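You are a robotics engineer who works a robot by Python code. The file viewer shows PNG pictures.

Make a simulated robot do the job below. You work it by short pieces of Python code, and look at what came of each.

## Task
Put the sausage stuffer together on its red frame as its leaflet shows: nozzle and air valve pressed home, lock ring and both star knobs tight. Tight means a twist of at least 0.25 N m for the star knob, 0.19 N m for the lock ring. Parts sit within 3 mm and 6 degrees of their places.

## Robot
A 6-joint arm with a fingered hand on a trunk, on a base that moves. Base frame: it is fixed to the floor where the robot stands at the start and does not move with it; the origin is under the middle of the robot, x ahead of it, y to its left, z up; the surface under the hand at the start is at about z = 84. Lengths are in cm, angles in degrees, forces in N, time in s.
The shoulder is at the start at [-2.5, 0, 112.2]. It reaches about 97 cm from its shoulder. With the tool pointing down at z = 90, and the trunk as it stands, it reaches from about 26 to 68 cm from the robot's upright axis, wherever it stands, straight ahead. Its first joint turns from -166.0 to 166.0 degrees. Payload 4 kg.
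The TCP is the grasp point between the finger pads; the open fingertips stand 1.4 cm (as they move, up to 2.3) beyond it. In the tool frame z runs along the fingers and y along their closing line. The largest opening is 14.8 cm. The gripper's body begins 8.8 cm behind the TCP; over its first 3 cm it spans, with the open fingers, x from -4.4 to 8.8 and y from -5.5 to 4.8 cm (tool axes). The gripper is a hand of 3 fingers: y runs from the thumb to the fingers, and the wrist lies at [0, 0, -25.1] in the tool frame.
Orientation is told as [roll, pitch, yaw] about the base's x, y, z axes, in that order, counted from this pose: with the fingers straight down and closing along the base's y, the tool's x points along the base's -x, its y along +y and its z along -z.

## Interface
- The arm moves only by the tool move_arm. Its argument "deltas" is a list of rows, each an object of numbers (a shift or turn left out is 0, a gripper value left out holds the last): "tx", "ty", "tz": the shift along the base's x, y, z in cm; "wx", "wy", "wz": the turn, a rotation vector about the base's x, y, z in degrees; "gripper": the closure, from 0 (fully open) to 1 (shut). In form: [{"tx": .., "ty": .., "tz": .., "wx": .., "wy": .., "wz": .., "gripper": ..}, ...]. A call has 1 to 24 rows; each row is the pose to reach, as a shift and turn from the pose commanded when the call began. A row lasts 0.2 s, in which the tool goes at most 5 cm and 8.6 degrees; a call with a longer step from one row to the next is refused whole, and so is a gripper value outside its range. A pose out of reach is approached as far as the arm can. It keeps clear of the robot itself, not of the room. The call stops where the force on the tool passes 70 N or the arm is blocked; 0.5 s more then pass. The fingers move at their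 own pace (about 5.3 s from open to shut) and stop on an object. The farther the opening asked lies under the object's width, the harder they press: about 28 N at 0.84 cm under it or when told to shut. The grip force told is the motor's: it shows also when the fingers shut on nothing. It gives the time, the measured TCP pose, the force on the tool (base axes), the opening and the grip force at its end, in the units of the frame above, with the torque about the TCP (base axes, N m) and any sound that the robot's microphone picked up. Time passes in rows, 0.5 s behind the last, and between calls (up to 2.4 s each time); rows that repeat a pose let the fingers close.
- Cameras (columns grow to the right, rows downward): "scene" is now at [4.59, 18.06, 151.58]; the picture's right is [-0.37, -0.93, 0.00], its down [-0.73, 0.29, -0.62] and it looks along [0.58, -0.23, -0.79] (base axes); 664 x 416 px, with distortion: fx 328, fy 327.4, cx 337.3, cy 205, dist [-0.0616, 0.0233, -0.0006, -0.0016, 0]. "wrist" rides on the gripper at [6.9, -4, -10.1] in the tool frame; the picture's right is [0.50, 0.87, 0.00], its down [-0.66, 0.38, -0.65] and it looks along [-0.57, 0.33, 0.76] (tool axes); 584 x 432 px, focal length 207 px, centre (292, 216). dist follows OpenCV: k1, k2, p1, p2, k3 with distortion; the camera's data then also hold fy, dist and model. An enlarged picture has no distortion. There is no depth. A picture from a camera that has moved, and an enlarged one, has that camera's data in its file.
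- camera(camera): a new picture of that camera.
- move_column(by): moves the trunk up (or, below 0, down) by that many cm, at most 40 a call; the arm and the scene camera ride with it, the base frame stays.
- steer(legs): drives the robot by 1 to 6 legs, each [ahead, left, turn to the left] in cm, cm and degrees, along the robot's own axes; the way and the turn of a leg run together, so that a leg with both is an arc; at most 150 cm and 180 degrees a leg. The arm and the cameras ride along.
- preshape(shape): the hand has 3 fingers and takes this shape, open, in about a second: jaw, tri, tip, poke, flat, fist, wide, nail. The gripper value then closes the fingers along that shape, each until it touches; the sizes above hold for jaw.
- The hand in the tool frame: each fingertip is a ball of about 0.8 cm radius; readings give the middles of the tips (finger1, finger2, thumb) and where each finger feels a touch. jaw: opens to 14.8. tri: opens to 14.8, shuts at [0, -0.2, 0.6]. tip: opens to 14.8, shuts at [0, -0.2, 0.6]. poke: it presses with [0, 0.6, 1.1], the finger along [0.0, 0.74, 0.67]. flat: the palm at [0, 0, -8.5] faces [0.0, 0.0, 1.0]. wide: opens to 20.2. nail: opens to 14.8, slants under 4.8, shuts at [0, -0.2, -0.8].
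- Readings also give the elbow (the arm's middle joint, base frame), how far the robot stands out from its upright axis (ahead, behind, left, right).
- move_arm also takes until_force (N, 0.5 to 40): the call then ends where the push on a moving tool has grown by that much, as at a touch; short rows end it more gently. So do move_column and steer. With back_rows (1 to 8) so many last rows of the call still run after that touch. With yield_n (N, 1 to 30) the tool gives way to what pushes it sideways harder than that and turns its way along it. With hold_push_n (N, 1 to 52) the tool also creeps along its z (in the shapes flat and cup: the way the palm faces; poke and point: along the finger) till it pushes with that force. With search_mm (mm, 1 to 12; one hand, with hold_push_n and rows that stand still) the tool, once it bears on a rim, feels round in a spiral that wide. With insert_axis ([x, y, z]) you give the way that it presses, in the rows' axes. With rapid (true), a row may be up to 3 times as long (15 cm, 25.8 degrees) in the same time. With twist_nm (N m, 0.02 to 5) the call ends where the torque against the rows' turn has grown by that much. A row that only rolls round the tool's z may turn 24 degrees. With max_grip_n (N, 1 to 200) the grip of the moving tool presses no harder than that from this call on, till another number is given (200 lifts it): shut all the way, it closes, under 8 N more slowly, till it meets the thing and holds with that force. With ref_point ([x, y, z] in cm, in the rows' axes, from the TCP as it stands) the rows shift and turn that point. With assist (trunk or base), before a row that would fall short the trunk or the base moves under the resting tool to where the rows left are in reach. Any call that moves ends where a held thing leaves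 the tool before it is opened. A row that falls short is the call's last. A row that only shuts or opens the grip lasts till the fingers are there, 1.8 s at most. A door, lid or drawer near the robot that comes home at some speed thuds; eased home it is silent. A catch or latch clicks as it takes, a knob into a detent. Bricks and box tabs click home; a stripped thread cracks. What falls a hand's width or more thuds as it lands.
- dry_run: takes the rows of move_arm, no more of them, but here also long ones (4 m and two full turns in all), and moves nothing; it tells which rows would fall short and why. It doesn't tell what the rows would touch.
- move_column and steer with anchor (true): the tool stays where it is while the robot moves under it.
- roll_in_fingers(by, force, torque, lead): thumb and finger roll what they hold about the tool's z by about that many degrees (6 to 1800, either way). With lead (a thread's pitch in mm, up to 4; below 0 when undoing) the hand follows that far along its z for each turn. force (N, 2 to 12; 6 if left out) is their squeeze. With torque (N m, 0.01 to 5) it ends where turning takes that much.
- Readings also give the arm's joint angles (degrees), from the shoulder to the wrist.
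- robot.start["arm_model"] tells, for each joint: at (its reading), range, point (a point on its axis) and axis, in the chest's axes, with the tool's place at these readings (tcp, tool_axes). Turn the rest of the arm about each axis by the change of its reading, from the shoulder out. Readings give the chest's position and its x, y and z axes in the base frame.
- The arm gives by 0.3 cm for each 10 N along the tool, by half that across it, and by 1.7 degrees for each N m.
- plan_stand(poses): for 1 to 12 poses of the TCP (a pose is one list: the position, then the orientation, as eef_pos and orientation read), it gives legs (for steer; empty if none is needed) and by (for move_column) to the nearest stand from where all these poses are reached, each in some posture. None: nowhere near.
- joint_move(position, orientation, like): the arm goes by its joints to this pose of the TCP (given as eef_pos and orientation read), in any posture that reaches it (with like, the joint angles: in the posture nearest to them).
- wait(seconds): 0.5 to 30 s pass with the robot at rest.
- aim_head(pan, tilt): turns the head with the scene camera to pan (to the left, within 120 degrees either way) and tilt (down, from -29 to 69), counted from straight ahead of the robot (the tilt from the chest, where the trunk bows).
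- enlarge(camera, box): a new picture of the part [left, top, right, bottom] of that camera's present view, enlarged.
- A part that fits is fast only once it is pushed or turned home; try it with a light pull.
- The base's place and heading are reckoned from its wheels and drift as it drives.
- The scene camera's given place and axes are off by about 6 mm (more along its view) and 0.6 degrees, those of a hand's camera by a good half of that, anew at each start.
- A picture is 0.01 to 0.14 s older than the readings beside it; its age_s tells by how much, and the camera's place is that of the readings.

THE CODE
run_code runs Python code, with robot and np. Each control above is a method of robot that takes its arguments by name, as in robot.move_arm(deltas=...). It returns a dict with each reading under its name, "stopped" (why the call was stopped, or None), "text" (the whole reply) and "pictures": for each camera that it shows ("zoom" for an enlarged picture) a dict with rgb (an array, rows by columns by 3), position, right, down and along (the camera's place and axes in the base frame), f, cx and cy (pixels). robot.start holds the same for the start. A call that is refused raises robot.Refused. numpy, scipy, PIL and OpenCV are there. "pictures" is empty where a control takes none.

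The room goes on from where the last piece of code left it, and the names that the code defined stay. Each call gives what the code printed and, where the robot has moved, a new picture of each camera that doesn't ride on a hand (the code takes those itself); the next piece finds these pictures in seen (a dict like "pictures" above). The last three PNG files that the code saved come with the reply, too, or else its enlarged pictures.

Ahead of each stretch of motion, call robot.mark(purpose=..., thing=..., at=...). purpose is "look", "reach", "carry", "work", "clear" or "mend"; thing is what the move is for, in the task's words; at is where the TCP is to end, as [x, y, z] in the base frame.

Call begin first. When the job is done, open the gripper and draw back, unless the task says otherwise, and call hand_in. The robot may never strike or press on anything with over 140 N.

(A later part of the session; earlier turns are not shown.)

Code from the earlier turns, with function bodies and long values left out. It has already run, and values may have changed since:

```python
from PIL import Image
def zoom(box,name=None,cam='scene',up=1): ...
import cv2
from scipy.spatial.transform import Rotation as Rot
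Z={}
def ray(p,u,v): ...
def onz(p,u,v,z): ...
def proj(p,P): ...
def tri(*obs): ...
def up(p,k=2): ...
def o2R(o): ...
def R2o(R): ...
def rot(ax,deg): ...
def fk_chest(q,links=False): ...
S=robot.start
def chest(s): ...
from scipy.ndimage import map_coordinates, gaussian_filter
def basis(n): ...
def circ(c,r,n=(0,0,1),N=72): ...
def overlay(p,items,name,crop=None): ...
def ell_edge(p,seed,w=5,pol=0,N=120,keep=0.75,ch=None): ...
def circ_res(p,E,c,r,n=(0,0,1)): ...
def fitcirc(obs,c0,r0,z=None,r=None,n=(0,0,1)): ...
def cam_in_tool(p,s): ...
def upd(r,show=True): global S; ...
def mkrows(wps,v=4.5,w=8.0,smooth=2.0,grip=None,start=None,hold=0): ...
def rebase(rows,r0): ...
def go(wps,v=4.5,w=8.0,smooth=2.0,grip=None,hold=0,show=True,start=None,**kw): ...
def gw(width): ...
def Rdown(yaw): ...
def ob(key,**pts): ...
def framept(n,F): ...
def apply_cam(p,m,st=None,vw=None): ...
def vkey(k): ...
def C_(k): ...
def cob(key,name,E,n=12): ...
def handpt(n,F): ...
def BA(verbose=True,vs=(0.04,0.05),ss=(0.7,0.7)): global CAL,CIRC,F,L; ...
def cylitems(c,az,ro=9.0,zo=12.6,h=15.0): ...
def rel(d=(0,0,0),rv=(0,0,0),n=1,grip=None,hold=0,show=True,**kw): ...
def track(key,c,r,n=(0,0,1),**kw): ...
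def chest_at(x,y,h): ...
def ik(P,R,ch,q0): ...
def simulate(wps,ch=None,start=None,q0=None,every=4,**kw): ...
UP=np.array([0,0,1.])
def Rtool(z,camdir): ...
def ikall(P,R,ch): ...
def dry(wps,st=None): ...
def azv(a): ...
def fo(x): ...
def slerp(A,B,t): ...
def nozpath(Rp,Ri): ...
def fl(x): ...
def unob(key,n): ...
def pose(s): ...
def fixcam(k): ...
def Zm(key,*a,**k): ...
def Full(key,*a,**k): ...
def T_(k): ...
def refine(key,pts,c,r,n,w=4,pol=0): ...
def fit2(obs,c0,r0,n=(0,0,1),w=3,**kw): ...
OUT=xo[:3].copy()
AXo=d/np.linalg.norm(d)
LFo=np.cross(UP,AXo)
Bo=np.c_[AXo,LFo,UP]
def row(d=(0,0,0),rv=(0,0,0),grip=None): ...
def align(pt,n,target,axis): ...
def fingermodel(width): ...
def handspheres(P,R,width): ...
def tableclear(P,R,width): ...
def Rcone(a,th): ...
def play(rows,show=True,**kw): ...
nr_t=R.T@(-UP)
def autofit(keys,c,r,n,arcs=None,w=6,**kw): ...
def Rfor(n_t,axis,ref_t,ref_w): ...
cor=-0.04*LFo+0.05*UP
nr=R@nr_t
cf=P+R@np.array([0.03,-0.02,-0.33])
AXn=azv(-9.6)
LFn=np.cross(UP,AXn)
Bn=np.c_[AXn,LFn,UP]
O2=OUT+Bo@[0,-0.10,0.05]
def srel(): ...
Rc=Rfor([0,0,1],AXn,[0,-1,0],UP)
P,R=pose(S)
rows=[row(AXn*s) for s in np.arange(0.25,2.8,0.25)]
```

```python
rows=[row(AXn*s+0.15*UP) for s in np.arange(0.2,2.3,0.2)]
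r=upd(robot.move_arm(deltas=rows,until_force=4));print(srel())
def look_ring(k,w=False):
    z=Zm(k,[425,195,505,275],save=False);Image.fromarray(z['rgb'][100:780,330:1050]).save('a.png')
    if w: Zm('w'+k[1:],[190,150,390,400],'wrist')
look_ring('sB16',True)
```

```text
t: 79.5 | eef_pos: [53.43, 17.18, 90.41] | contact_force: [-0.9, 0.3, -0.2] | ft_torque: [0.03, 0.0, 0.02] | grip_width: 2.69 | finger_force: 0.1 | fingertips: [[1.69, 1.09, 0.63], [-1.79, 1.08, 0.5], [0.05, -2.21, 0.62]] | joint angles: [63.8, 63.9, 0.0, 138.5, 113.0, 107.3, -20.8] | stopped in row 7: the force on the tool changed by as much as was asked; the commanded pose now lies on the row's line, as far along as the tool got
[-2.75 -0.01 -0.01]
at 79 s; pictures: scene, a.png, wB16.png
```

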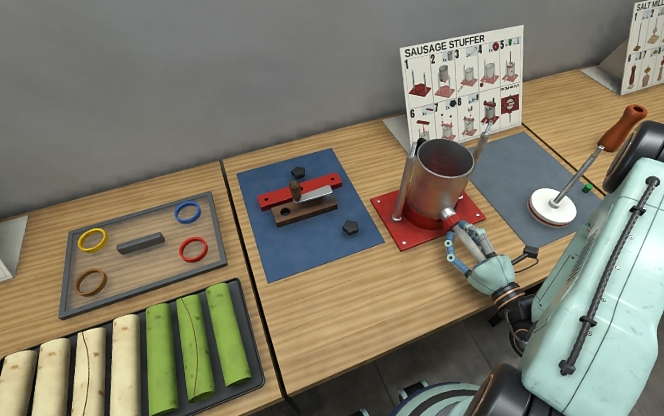

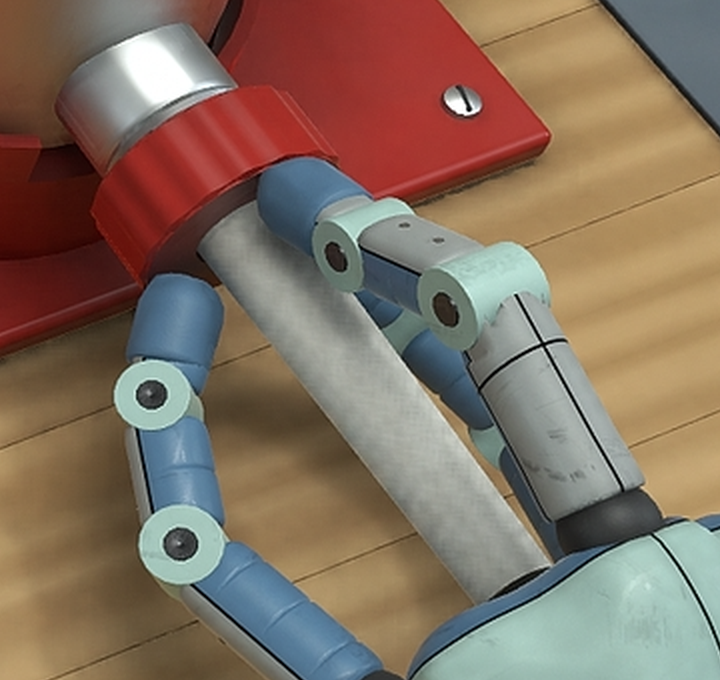

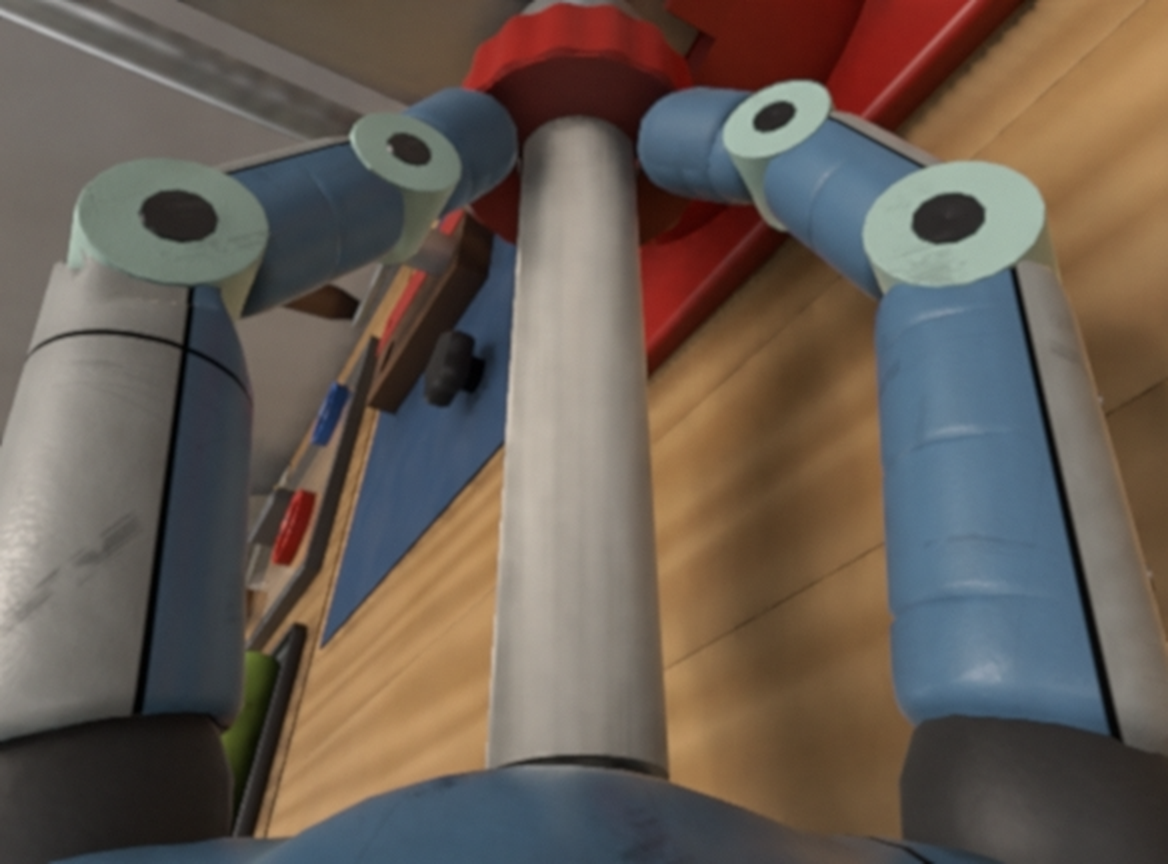

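```python
def camroll():
    P,R=pose(S);c=R@azv(-30);return np.degrees(np.arctan2(-c@LFn,c@UP))
print([(a,tableclear(O2-2.2*AXn,Rtool(AXn,rot(AXn,a)@UP),2.7)) for a in (-110,-100,-90,0,90,100,110)],camroll())
def windback(to=-98,back=0.35):
    z=pose(S)[1][:,2];da=to-camroll();n=int(np.ceil(abs(da)/23))
    return upd(robot.move_arm(deltas=[row(-back*z)]+[row(-back*z,z*da*k/n) for k in range(1,n+1)]),False)
def facestroke(to=98,push=6,tw=0.3,fwd=0.4):
    z=pose(S)[1][:,2];da=to-camroll();n=int(np.ceil(abs(da)/20))
    return upd(robot.move_arm(deltas=[row(fwd*z),row(fwd*z)]+[row(fwd*z,z*da*k/n) for k in range(1,n+1)],hold_push_n=push,twist_nm=tw))
r=windback();print(r['stopped'],srel(),camroll())
Zm('wB17',[235,150,345,235],'wrist',save=False)
r=facestroke();print(srel(),camroll())
Zm('wB18',[235,150,345,235],'wrist',save=False)
Image.fromarray(np.hstack([Z[k]['rgb'][0:600,250:900] for k in ('wB17','wB18')])).save('b.png')
look_ring('sB18')
```

```text
[(-110, 0.36), (-100, 0.58), (-90, 0.96), (0, 0.28), (90, 0.96), (100, 0.58), (110, 0.36)] 59.77036184078943
None [-3.09 -0.15  0.  ] -91.82654845056508
t: 84.3 | eef_pos: [53.38, 17.04, 90.55] | contact_force: [-6.9, 1.6, -0.4] | ft_torque: [-0.09, 0.04, 0.1] | grip_width: 2.77 | finger_force: 0.0 | fingertips: [[2.0, 1.13, 0.59], [-1.88, 1.02, 0.63], [0.05, -2.21, 0.62]] | touch: [[1.68, 1.42, 1.44], [-1.54, 1.14, 1.34], -] | joint angles: [63.2, 64.4, 0.0, 138.3, 113.9, 108.4, 17.3]
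[-2.73 -0.15  0.07] 97.910947460924
at 84 s; pictures: scene, b.png, a.png
```

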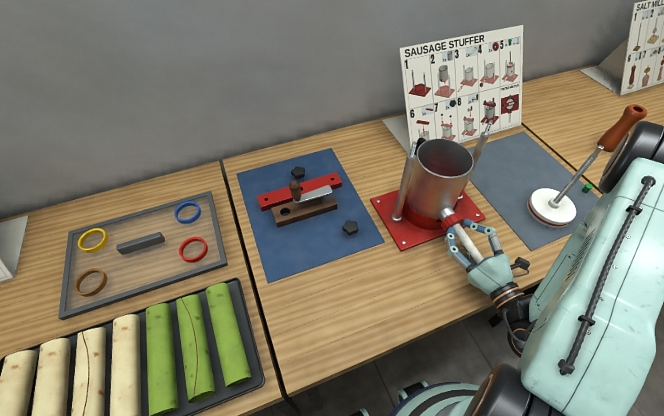

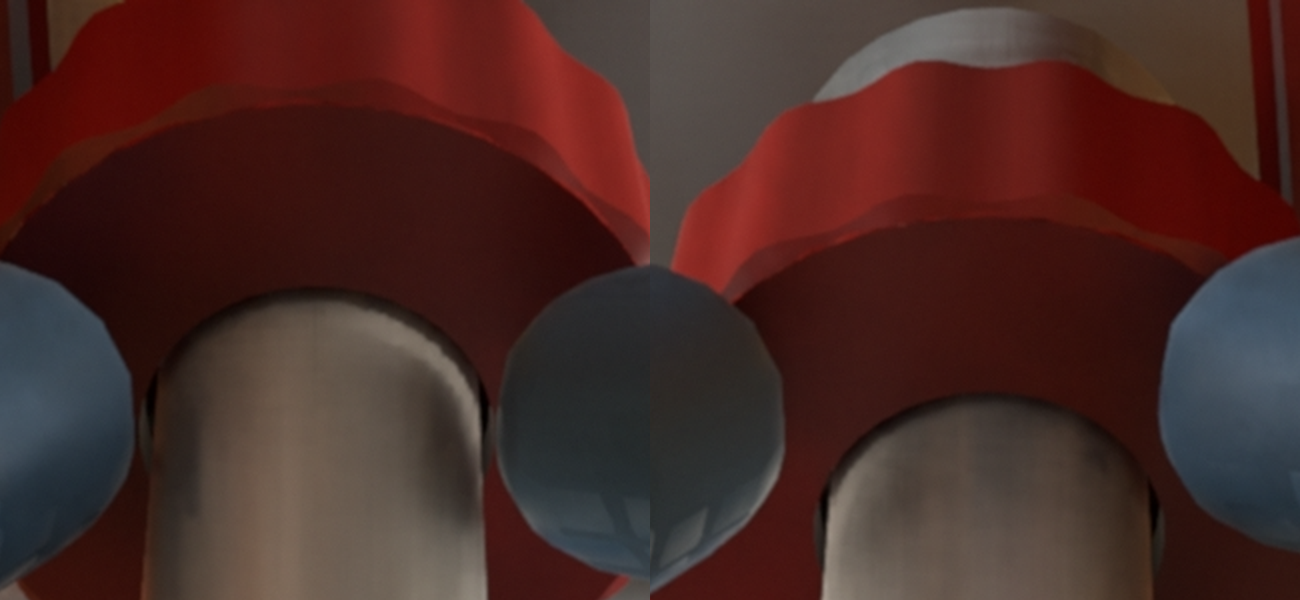

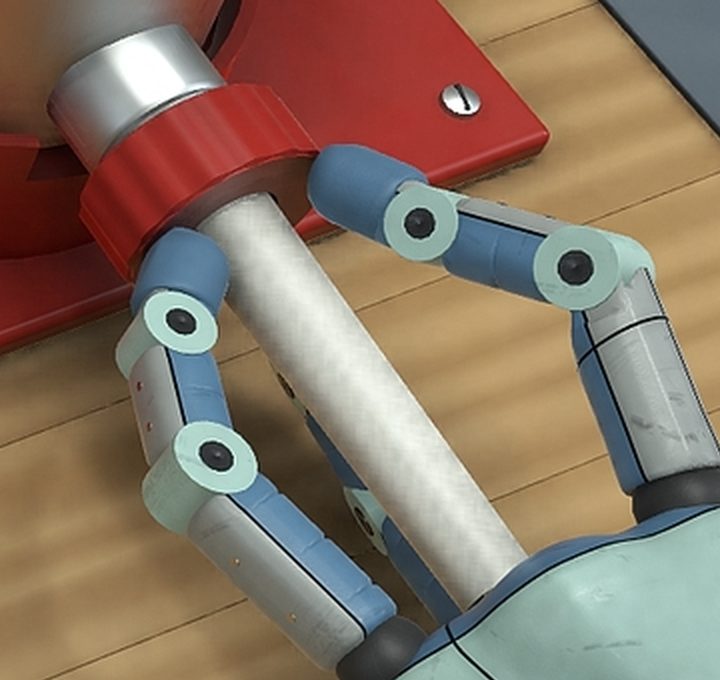

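```python
def nozaxis(key,show=False):
    "nozzle's centre line from its outline in a scene picture, taken as level at height ZAX"
    q=C_(key);g=gaussian_filter(Z[key]['rgb'].astype(float),(1,1,0));out=[]
    vd=O2-5*AXn-q['position'];pp=np.cross(AXn,vd);pp/=np.linalg.norm(pp)
    for s_ in np.arange(2.5,10.3,.25):
        rad=1.10-(s_-.3)*(1.10-.837)/10.7;e=[]
        for sg in (-1,1):
            t=sg*rad+np.arange(-.7,.7,.01);X=proj(q,O2-s_*AXn+np.outer(t,pp))-.5
            v=np.array([map_coordinates(g[...,j],[X[:,1],X[:,0]],order=1) for j in range(3)]);sat=(v.max(0)-v.min(0))/v.max(0)
            dv=np.gradient(sat)*sg;e.append(t[dv.argmax()])
        if abs(e[1]-e[0]-2*rad)<.08:
            X=proj(q,O2-s_*AXn+np.mean(e)*pp)[0];out.append(Bn.T@(onz(q,*X,ZAX)-O2))
    out=np.array(out);k=np.polyfit(out[:,0],out[:,1],1)
    return round(k[1],2),round(np.degrees(k[0]),2),len(out),out[:,0].min().round(1),out[:,0].max().round(1),round(np.polyval(k,-8),2)
ZAX=90.41
for k in ('sB11','sB14','sB16','sB18'): print(k,nozaxis(k))
def unwrap(key,lat,r=2.5):
    q=C_(key);vd=O2-q['position'];pp=np.cross(AXn,vd);pp/=np.linalg.norm(pp)
    s_,t=np.meshgrid(np.arange(-5,3,.0125),np.arange(-3,3,.0125),indexing='ij')
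    X=proj(q,O2+lat*LFn-s_.reshape(-1,1)*AXn+t.reshape(-1,1)*pp).reshape(*s_.shape,2)-.5
    return cv2.remap(Z[key]['rgb'],X[...,0].astype('f4'),X[...,1].astype('f4'),cv2.INTER_CUBIC)
im=np.hstack([unwrap('sB16',0),unwrap('sB18',0.2)]);im[::80,::8]=(0,255,0)
Image.fromarray(im).save('a.png')
Zm('wB18b',[190,150,390,400],'wrist')
```

```text
sB11 (np.float64(0.05), np.float64(0.45), 32, np.float64(-10.2), np.float64(-2.5), np.float64(-0.02))
sB14 (np.float64(0.16), np.float64(1.46), 18, np.float64(-9.7), np.float64(-3.2), np.float64(-0.05))
sB16 (np.float64(0.12), np.float64(1.11), 26, np.float64(-10.2), np.float64(-2.6), np.float64(-0.03))
sB18 (np.float64(0.18), np.float64(-0.69), 19, np.float64(-10.3), np.float64(-3.3), np.float64(0.28))
at 84 s; pictures: a.png, wB18b.png
```

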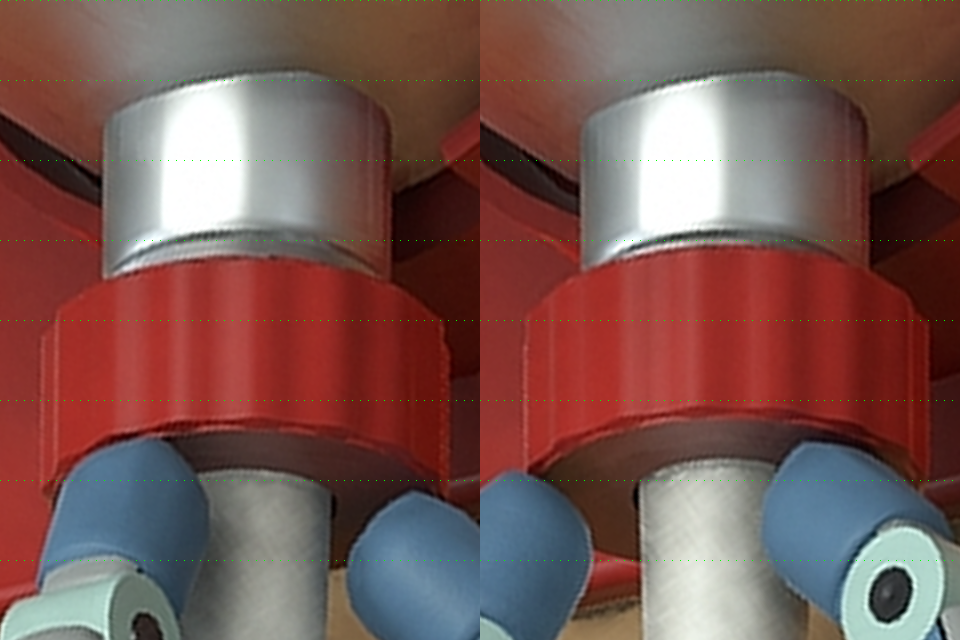

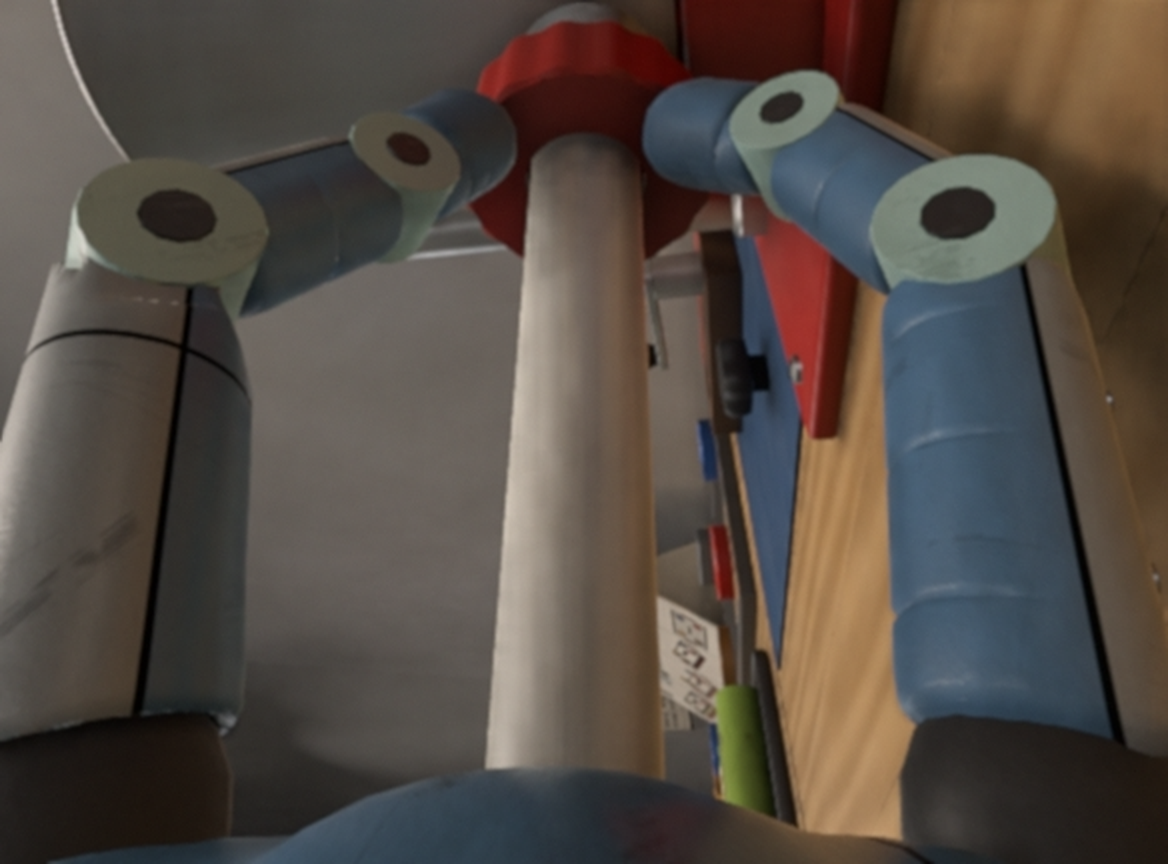

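```python
print(Bn.T@pose(S)[1][:,2])
def windback(lat,az,to=-87,back=0.55,upz=0.0,pitch=0.2):
    P,R=pose(S);ax=rot(LFn,pitch)@azv(az);s_=(P-O2)@AXn
    d=O2+lat*LFn+upz*UP+(s_-back+0.2)*AXn-P-0.2*AXn
    Rm=Rot.from_rotvec(np.cross(R[:,2],ax));da=to-camroll();n=int(np.ceil(abs(da)/22))
    rows=[row(d,np.degrees((Rot.from_rotvec(np.radians(ax*da*k/n))*Rm).as_rotvec())) for k in range(0,n+1)]
    for i in range(1,len(rows)):   # keep the rotation vector continuous past 180 degrees
        a=np.array([rows[i][k] for k in('wx','wy','wz')]);b=np.array([rows[i-1][k] for k in('wx','wy','wz')])
        if np.linalg.norm(a-b)>180: a=a-360*a/np.linalg.norm(a);rows[i].update(wx=a[0],wy=a[1],wz=a[2])
    return upd(robot.move_arm(deltas=rows),False)
def ringview(keys,lats):
    im=np.hstack([unwrap(k,l) for k,l in zip(keys,lats)])[:560];im[::80,::8]=(0,255,0);Image.fromarray(im).save('a.png')
r=windback(0.12,-10.2);print(r['stopped'],srel(),camroll(),Bn.T@pose(S)[1][:,2],S['contact_force'],S.get('touch'))
r=facestroke(to=100,fwd=0.55);print(srel(),camroll())
look_ring('sB19');print(nozaxis('sB19'));ringview(['sB18','sB19'],[.2,nozaxis('sB19')[0]])
```

```text
[ 1.    -0.014  0.009]
None [-2.95  0.03 -0.05] -86.8326216113276 [ 1.    -0.01   0.006] [-1.3, -0.4, -0.6] None
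t: 89.7 | eef_pos: [53.59, 17.27, 90.45] | contact_force: [-5.8, 0.0, -2.2] | ft_torque: [-0.05, 0.06, 0.11] | grip_width: 2.73 | finger_force: 0.0 | fingertips: [[1.91, 1.06, 0.58], [-1.8, 1.09, 0.59], [0.05, -2.21, 0.62]] | touch: [[1.59, 1.41, 1.48], [-1.62, 1.09, 1.5], -] | joint angles: [62.7, 64.6, 0.0, 138.4, 114.2, 108.7, 19.1]
[-2.55  0.11 -0.06] 99.87384673071152
(np.float64(0.18), np.float64(0.28), 26, np.float64(-10.3), np.float64(-3.0), np.float64(0.14))
at 90 s; pictures: scene, a.png
```

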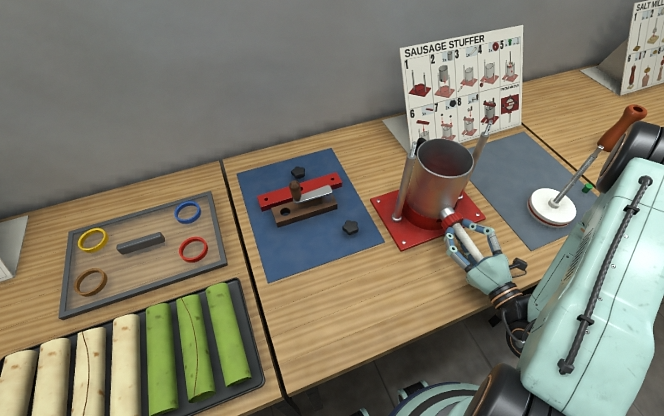

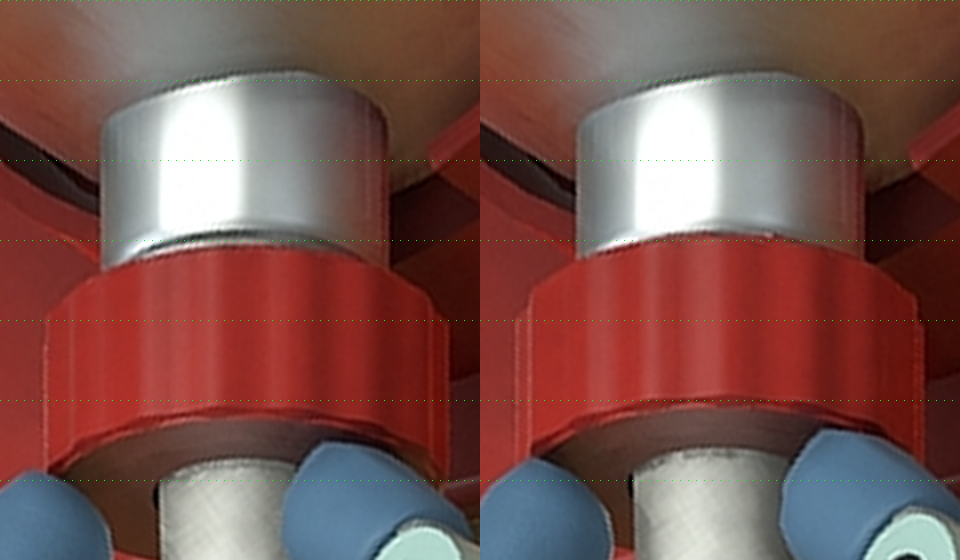

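```python
r=windback(0.12,-9.6,upz=0.05,pitch=0.6);print(r['stopped'],srel(),camroll(),Bn.T@pose(S)[1][:,2],S['contact_force'],S.get('touch'))
r=facestroke(to=100,fwd=0.55,push=7,tw=0.17);print(srel(),camroll())
look_ring('sB20');print(nozaxis('sB20'));ringview(['sB19','sB20'],[.18,nozaxis('sB20')[0]])
```

```text
None [-2.87  0.1  -0.03] -87.00581054405642 [ 1.    -0.006 -0.016] [0.3, -0.6, 0.2] None
t: 95.2 | eef_pos: [53.73, 17.29, 90.43] | contact_force: [-8.4, 2.8, -0.1] | ft_torque: [-0.04, -0.11, 0.07] | grip_width: 2.69 | finger_force: 0.1 | fingertips: [[1.91, 1.06, 0.58], [-1.75, 1.03, 0.52], [0.0, -2.03, 0.6]] | touch: [-, [-1.94, 0.66, 1.48], [-0.42, -2.27, 1.55]] | joint angles: [62.6, 63.2, 0.0, 139.1, 114.9, 107.0, 20.1]
[-2.43  0.09 -0.01] 100.06691131558847
(np.float64(0.08), np.float64(0.75), 26, np.float64(-10.0), np.float64(-2.5), np.float64(-0.02))
at 95 s; pictures: scene, a.png
```

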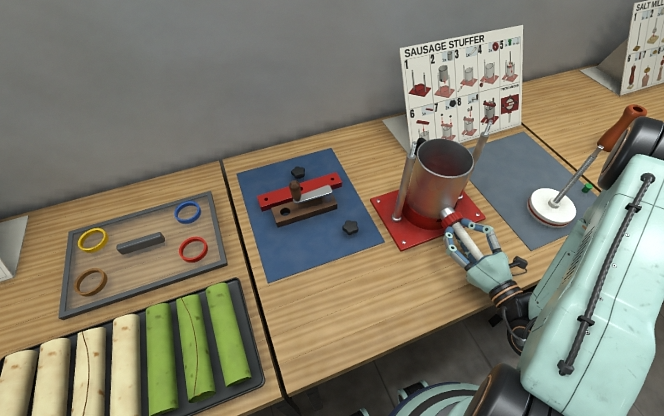

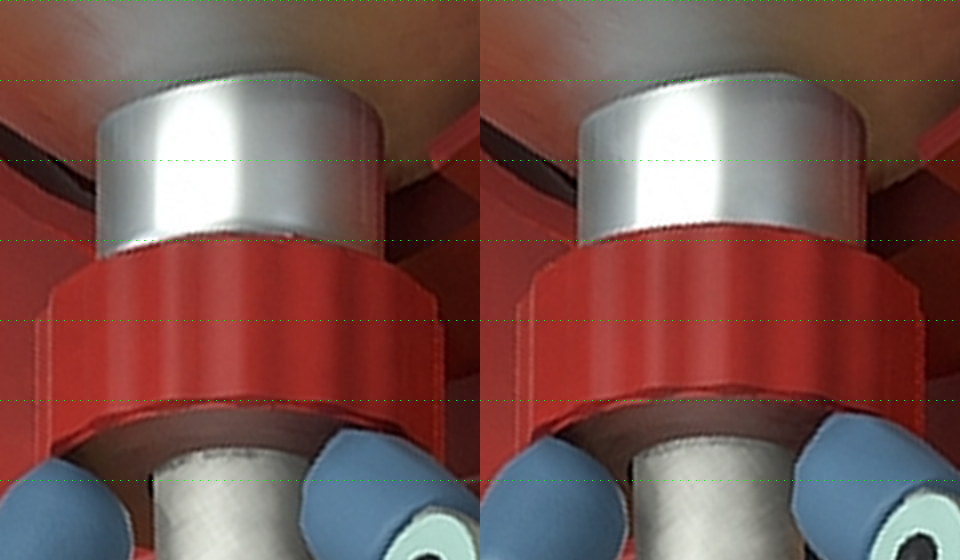

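```python
r=windback(0.08,-9.3,upz=0.03,pitch=0.0);print(r['stopped'],srel(),camroll(),Bn.T@pose(S)[1][:,2],S['contact_force'],S.get('touch'))
r=facestroke(to=100,fwd=0.55,push=8,tw=0.17);print(srel(),camroll())
look_ring('sB21');print(nozaxis('sB21'));ringview(['sB12','sB20','sB21'],[.08,.08,nozaxis('sB21')[0]])
```

```text
None [-2.63  0.16 -0.04] -87.06582855053391 [1.    0.001 0.003] [-0.3, 0.5, -0.4] None
t: 100.5 | eef_pos: [53.96, 17.32, 90.29] | contact_force: [-7.4, 0.9, -0.4] | ft_torque: [-0.06, 0.04, 0.01] | grip_width: 2.76 | finger_force: 0.0 | fingertips: [[1.78, 1.14, 0.56], [-1.82, 1.09, 0.58], [0.03, -2.2, 0.64]] | touch: [[1.77, 0.92, 1.51], [-1.74, 0.96, 1.51], [-0.01, -2.36, 1.45]] | joint angles: [62.3, 64.0, 0.0, 138.0, 114.3, 107.9, 20.1]
[-2.2   0.2  -0.13] 100.10248541634866
(np.float64(0.18), np.float64(0.3), 24, np.float64(-10.0), np.float64(-2.8), np.float64(0.14))
at 100 s; pictures: scene, a.png
```

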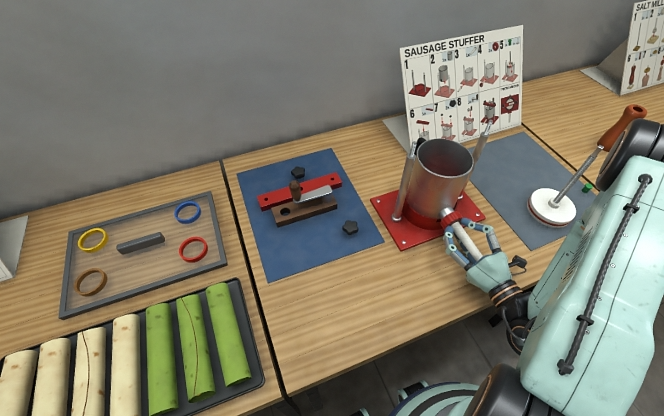

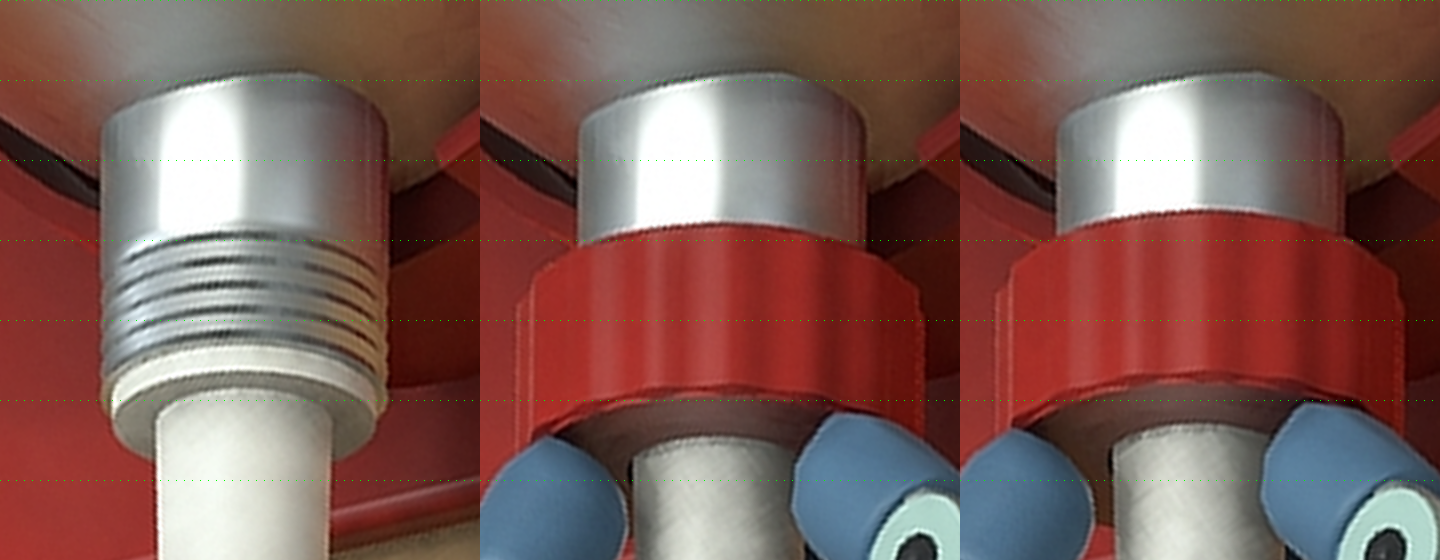

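```python
r=windback(0.14,-9.4,upz=0.0,pitch=0.15);print(r['stopped'],srel(),camroll(),Bn.T@pose(S)[1][:,2],S['contact_force'],S['ft_torque'],S.get('touch'))
z=pose(S)[1][:,2];da=100-camroll();n=20
r=upd(robot.move_arm(deltas=[row(.7*z)]*3+[row(.7*z,z*da*k/n) for k in range(1,n+1)],hold_push_n=15,twist_nm=0.28));print(srel(),camroll(),Bn.T@S['ft_torque'])
look_ring('sB22');print(nozaxis('sB22'));ringview(['sB21','sB22'],[.18,nozaxis('sB22')[0]])
```

```text
None [-2.51  0.13  0.06] -87.01737653384441 [ 1.    -0.    -0.002] [0.0, -0.1, -0.1] [0.0, 0.01, 0.01] None
t: 109.9 | eef_pos: [54.15, 17.21, 90.56] | contact_force: [-14.5, 2.9, 0.2] | ft_torque: [-0.13, -0.16, -0.09] | grip_width: 2.73 | finger_force: 0.3 | fingertips: [[1.79, 0.86, 0.42], [-1.69, 1.06, 0.43], [-0.06, -1.84, 0.55]] | touch: [[1.44, 1.04, 1.21], [-1.61, 0.59, 1.29], [-0.19, -1.87, 1.38]] | joint angles: [61.8, 63.2, 0.0, 138.6, 115.3, 107.7, 20.3]
[-2.04  0.17  0.14] 99.94213507329663 [-0.101 -0.179 -0.09 ]
(np.float64(0.12), np.float64(0.41), 19, np.float64(-9.7), np.float64(-2.5), np.float64(0.06))
at 110 s; pictures: scene, a.png
```

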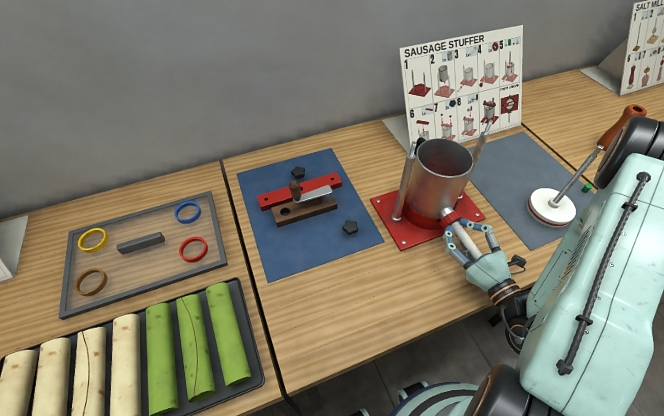

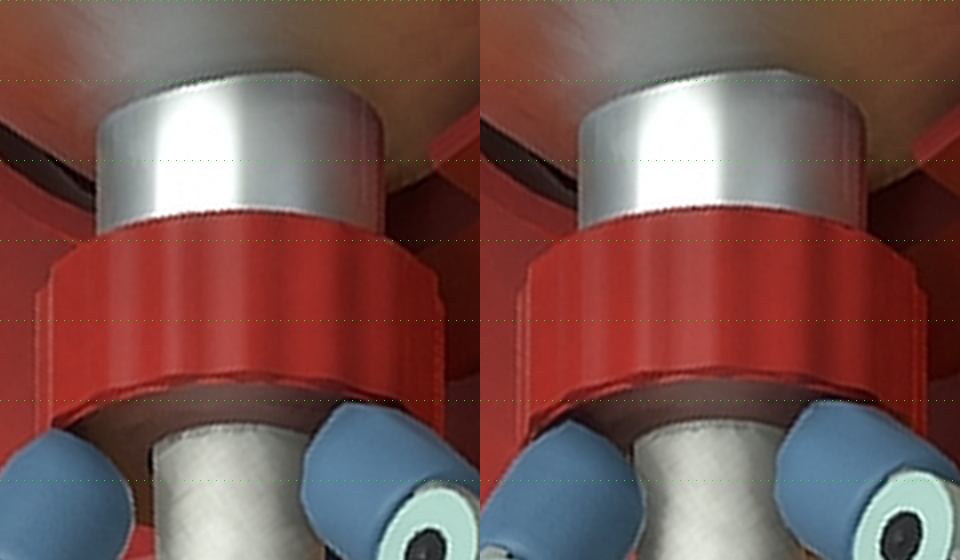

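```python
O3=O2+0.13*LFn
def Rlean(a,th): return rot(AXn,a)@rot(LFn,th)@Rfor([0,0,1],AXn,[0,-1,0],UP)
Rl=Rlean(12,31);Xl=O3-0.5*AXn;Pl=Xl-Rl@[0,0.75,0.6]
P,R=pose(S)
wp=[(P-1.0*AXn,R),(Pl-1.6*AXn,Rl),(Pl,Rl)]
rows=mkrows(wp,v=1.2,smooth=1)
for i,rw in enumerate(rows):
    if i>=1: rw['gripper']=gw(6.3)
    Pk=P+[rw['tx'],rw['ty'],rw['tz']];Rk=Rot.from_rotvec(np.radians([rw['wx'],rw['wy'],rw['wz']])).as_matrix()@R
    tip=(circ(O3-10.95*AXn,.84,AXn)-Pk)@Rk
    wd=min(6.3,2.7+max(0,i)*0.55);sp=handspheres(Pk,Rk,wd)[:36];q=(sp[:,:3]-O3)@Bn;rr=np.hypot(q[:,1],q[:,2])
    dn=np.hypot(np.maximum(rr-1.0,0),np.maximum(-10.95-q[:,0],0))-sp[:,3]
    dr=np.hypot(np.maximum(rr-2.5,0),np.maximum(np.abs(q[:,0]-.4)-1.05,0))-sp[:,3]
    dc=np.linalg.norm(sp[:,:2]-CIRC['cyl'][:2],axis=1)-6-sp[:,3]
    print(i,'tip z',tip[:,2].min().round(2),'noz',dn.min().round(2),'ring',dr.min().round(2),'cyl',dc.min().round(2),'table',tableclear(Pk,Rk,wd))
print(robot.dry_run(deltas=rows)['text'])
```

```text
0 tip z -8.4 noz 0.21 ring 0.49 cyl 4.27 table 0.75
1 tip z -8.01 noz 0.44 ring 0.78 cyl 4.6 table 0.94
2 tip z -8.12 noz 0.64 ring 0.43 cyl 4.18 table 1.52
3 tip z -8.11 noz 0.86 ring 0.21 cyl 3.72 table 2.2
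4 tip z -7.99 noz 1.09 ring 0.21 cyl 3.21 table 3.0
5 tip z -7.76 noz 1.35 ring 0.42 cyl 2.66 table 3.49
6 tip z -7.61 noz 1.63 ring 0.61 cyl 2.0 table 3.91
7 tip z -8.35 noz 1.78 ring 0.67 cyl 0.92 table 3.89
8 tip z -8.79 noz 1.78 ring 0.38 cyl 0.41 table 3.89
every row is in reach
fingertips at the last pose, as now bent (base frame): [[55.7, 15.1, 90.1], [56.1, 18.5, 90.5], [57.4, 16.2, 92.6]]
at 110 s; pictures: scene
```

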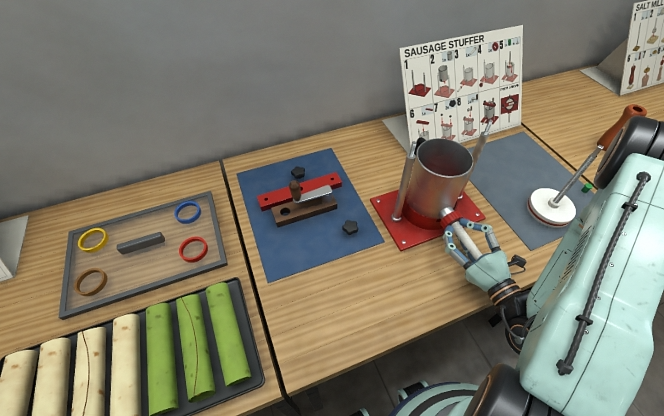

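```python
robot.mark(purpose='work',thing='lock ring',at=Pl.tolist())
rows=mkrows([(P-1.3*AXn,R),(Pl-1.8*AXn,Rl),(Pl,Rl)],v=1.0,w=6.5,smooth=1)
for rw in rows[1:]: rw['gripper']=gw(6.3)
r=upd(robot.move_arm(deltas=rows));print(Bn.T@(pose(S)[0]-Pl))
look_ring('sB23',True)
```

```text
t: 112.4 | eef_pos: [56.01, 16.75, 91.25] | contact_force: [-1.7, -0.1, -0.5] | ft_torque: [0.06, -0.02, -0.01] | grip_width: 6.31 | finger_force: 0.0 | fingertips: [[3.43, 2.01, 0.59], [-3.47, 2.06, 0.54], [0.04, -3.75, 0.49]] | touch: [-, -, [-0.52, -4.05, 1.4]] | joint angles: [58.8, 35.8, 0.0, 141.9, 114.9, 66.6, 15.6]
[ 0.539  0.056 -0.123]
at 112 s; pictures: scene, a.png, wB23.png
```

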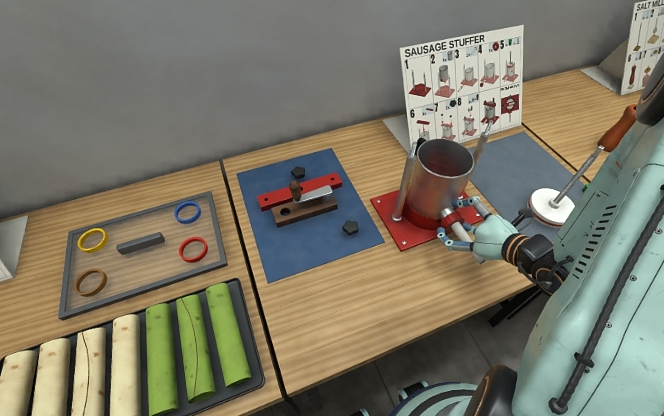

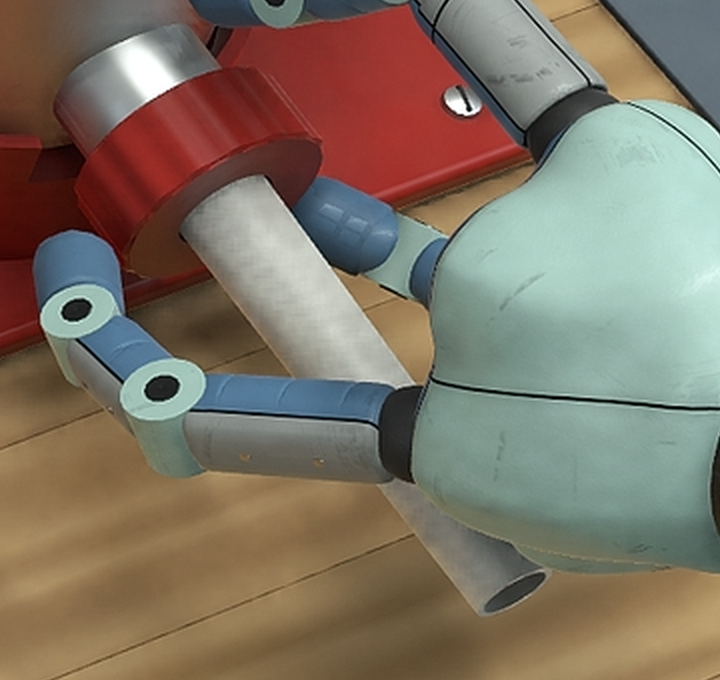

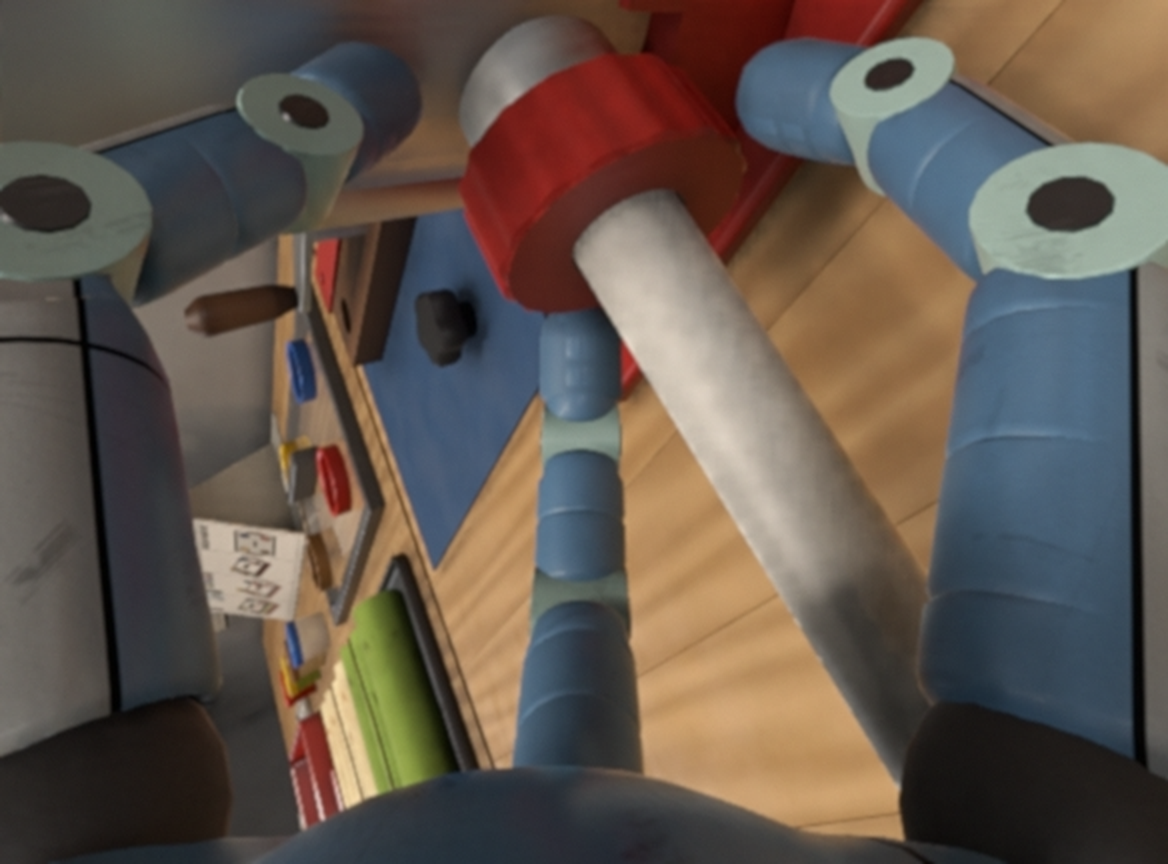

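```python
def tips():
    P,R=pose(S);q=(np.array(S['fingertips'])@R.T+P-O3)@Bn
    return np.c_[-q[:,0],np.hypot(q[:,1],q[:,2]),np.degrees(np.arctan2(-q[:,1],q[:,2]))].round(2).tolist()
d=-0.58*AXn-0.06*LFn+0.08*UP
r=upd(robot.move_arm(deltas=[row(d),row(d,grip=gw(3.3)),row(d,grip=gw(3.3))],max_grip_n=20));print(Bn.T@(pose(S)[0]-Pl),tips())
look_ring('sB24',True)
```

```text
t: 113.9 | eef_pos: [55.15, 16.8, 91.46] | contact_force: [-7.3, 2.1, 0.1] | mean force: [-7.84, 1.99, 0.63] | ft_torque: [-0.01, 0.1, 0.0] | grip_width: 4.5 | finger_force: 20.4 | fingertips: [[2.39, 1.67, 0.45], [-2.48, 1.47, 0.47], [0.08, -2.51, 0.36]] | touch: [[2.34, 1.6, 1.27], [-2.4, 1.42, 1.21], [0.03, -1.98, 0.76]] | joint angles: [60.1, 35.5, 0.0, 142.4, 113.6, 66.5, 15.5]
[-0.287 -0.032  0.05 ] [[1.4, 2.49, 117.53], [1.26, 2.51, -89.04], [-0.69, 2.97, 14.26]]
at 114 s; pictures: scene, a.png, wB24.png
```

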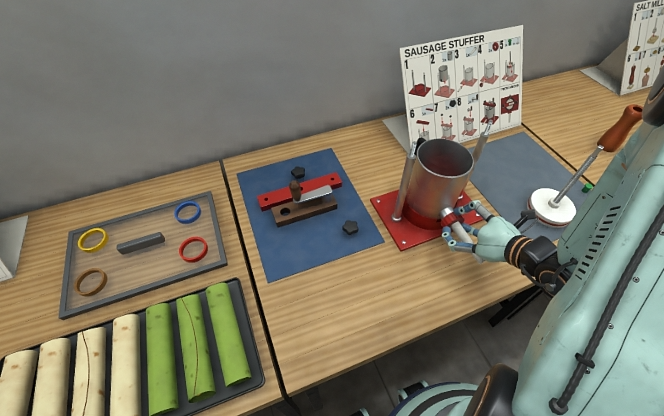

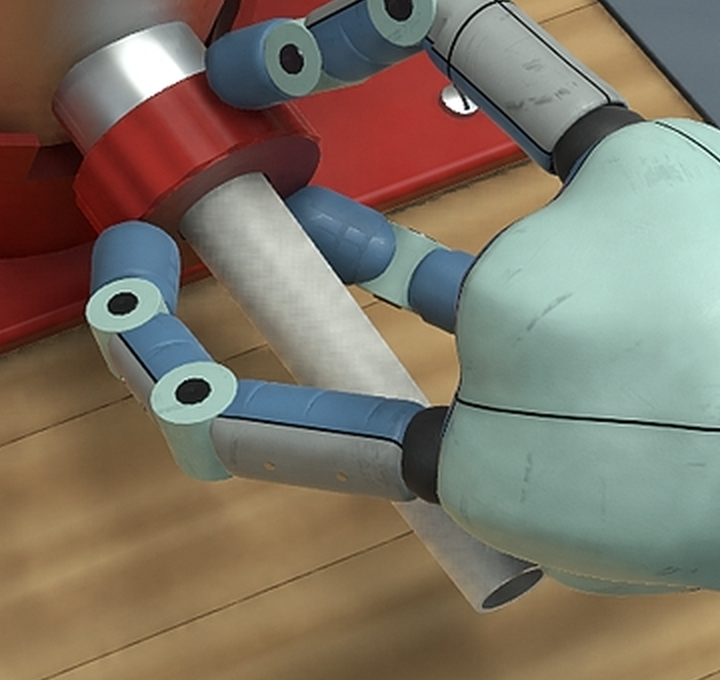

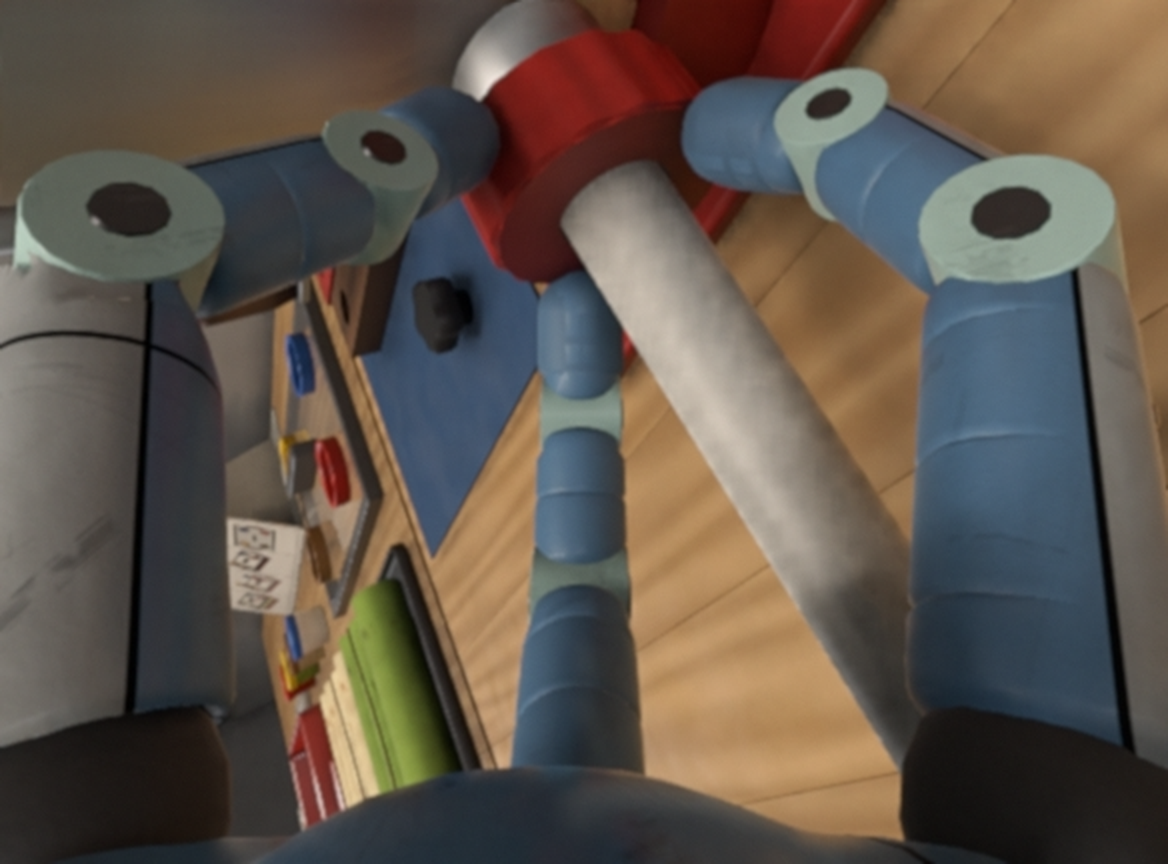

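```python
d=0.52*AXn
r=upd(robot.move_arm(deltas=[row(grip=gw(5.7)),row(d),row(d,grip=gw(3.5)),row(d,grip=gw(3.5))],max_grip_n=20));print(Bn.T@(pose(S)[0]-Pl),tips(),Bn.T@S['ft_torque'])
look_ring('sB25')
```

```text
t: 117.8 | eef_pos: [55.84, 16.51, 91.25] | contact_force: [1.5, 0.8, -0.1] | mean force: [1.05, -0.03, 0.0] | ft_torque: [0.08, -0.02, 0.04] | grip_width: 4.92 | finger_force: 19.8 | fingertips: [[2.93, 1.5, 0.65], [-2.92, 1.34, 0.55], [-0.05, -2.71, 0.4]] | touch: [[2.53, 1.3, 0.35], [-2.36, 1.45, 0.49], [0.02, -2.2, 0.34]] | joint angles: [59.2, 35.8, 0.0, 141.5, 114.2, 66.3, 16.2]
[ 0.401 -0.231 -0.15 ] [[0.46, 3.27, 115.93], [0.44, 2.73, -89.79], [-1.51, 2.98, 16.41]] [ 0.082 -0.006  0.04 ]
at 118 s; pictures: scene, a.png
```

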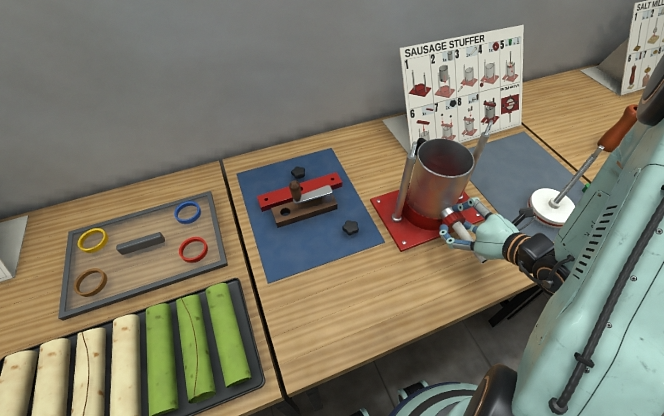

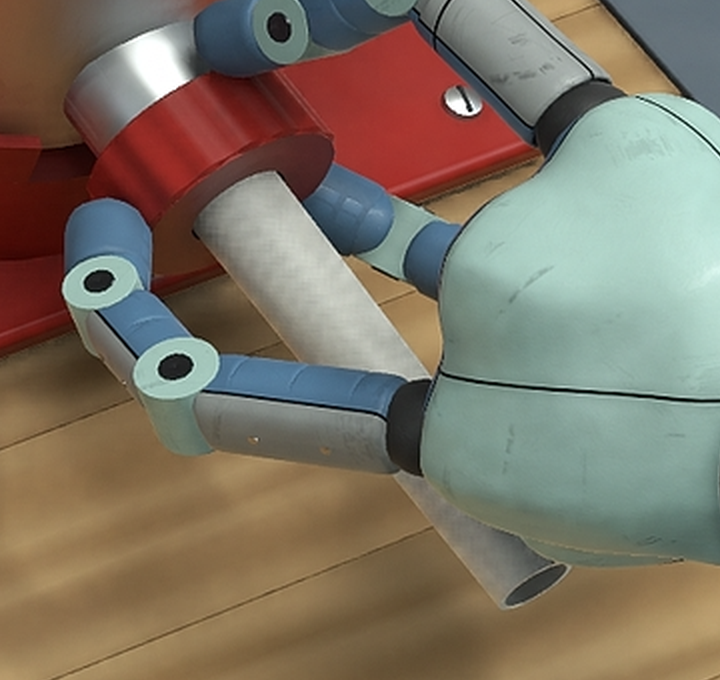

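```python
ax=azv(-8.2);Xc=O3-0.28*LFn+0.2*AXn;P,R=pose(S);R_before=R
r=upd(robot.move_arm(deltas=[row(rv=ax*1.5*k) for k in range(1,25)],ref_point=(Xc-P).tolist(),twist_nm=0.33))
def axtorque():
    P,R=pose(S);return float((np.array(S['ft_torque'])+np.cross((P-Xc)/100,S['contact_force']))@ax)
print(tips(),axtorque(),np.degrees(Rot.from_matrix(pose(S)[1]@R_before.T).as_rotvec())@ax)
look_ring('sB26')
```

```text
t: 122.9 | eef_pos: [55.85, 16.52, 91.24] | contact_force: [0.4, 0.6, -1.9] | ft_torque: [-0.29, -0.01, 0.11] | grip_width: 4.97 | finger_force: 20.3 | fingertips: [[3.03, 1.39, 0.49], [-2.87, 1.46, 0.5], [-0.05, -2.71, 0.4]] | touch: [[2.55, 1.42, 0.44], [-2.25, 1.44, 0.46], [0.09, -2.25, 0.44]] | joint angles: [62.3, 39.4, 0.0, 135.1, 101.0, 69.5, 37.4] | stopped in row 13: the torque grew by the amount asked; the commanded pose is now the measured one
[[0.55, 3.07, 130.17], [0.57, 2.95, -72.27], [-1.5, 3.0, 28.71]] -0.2879577877467417 17.41175873601509
at 123 s; pictures: scene, a.png
```

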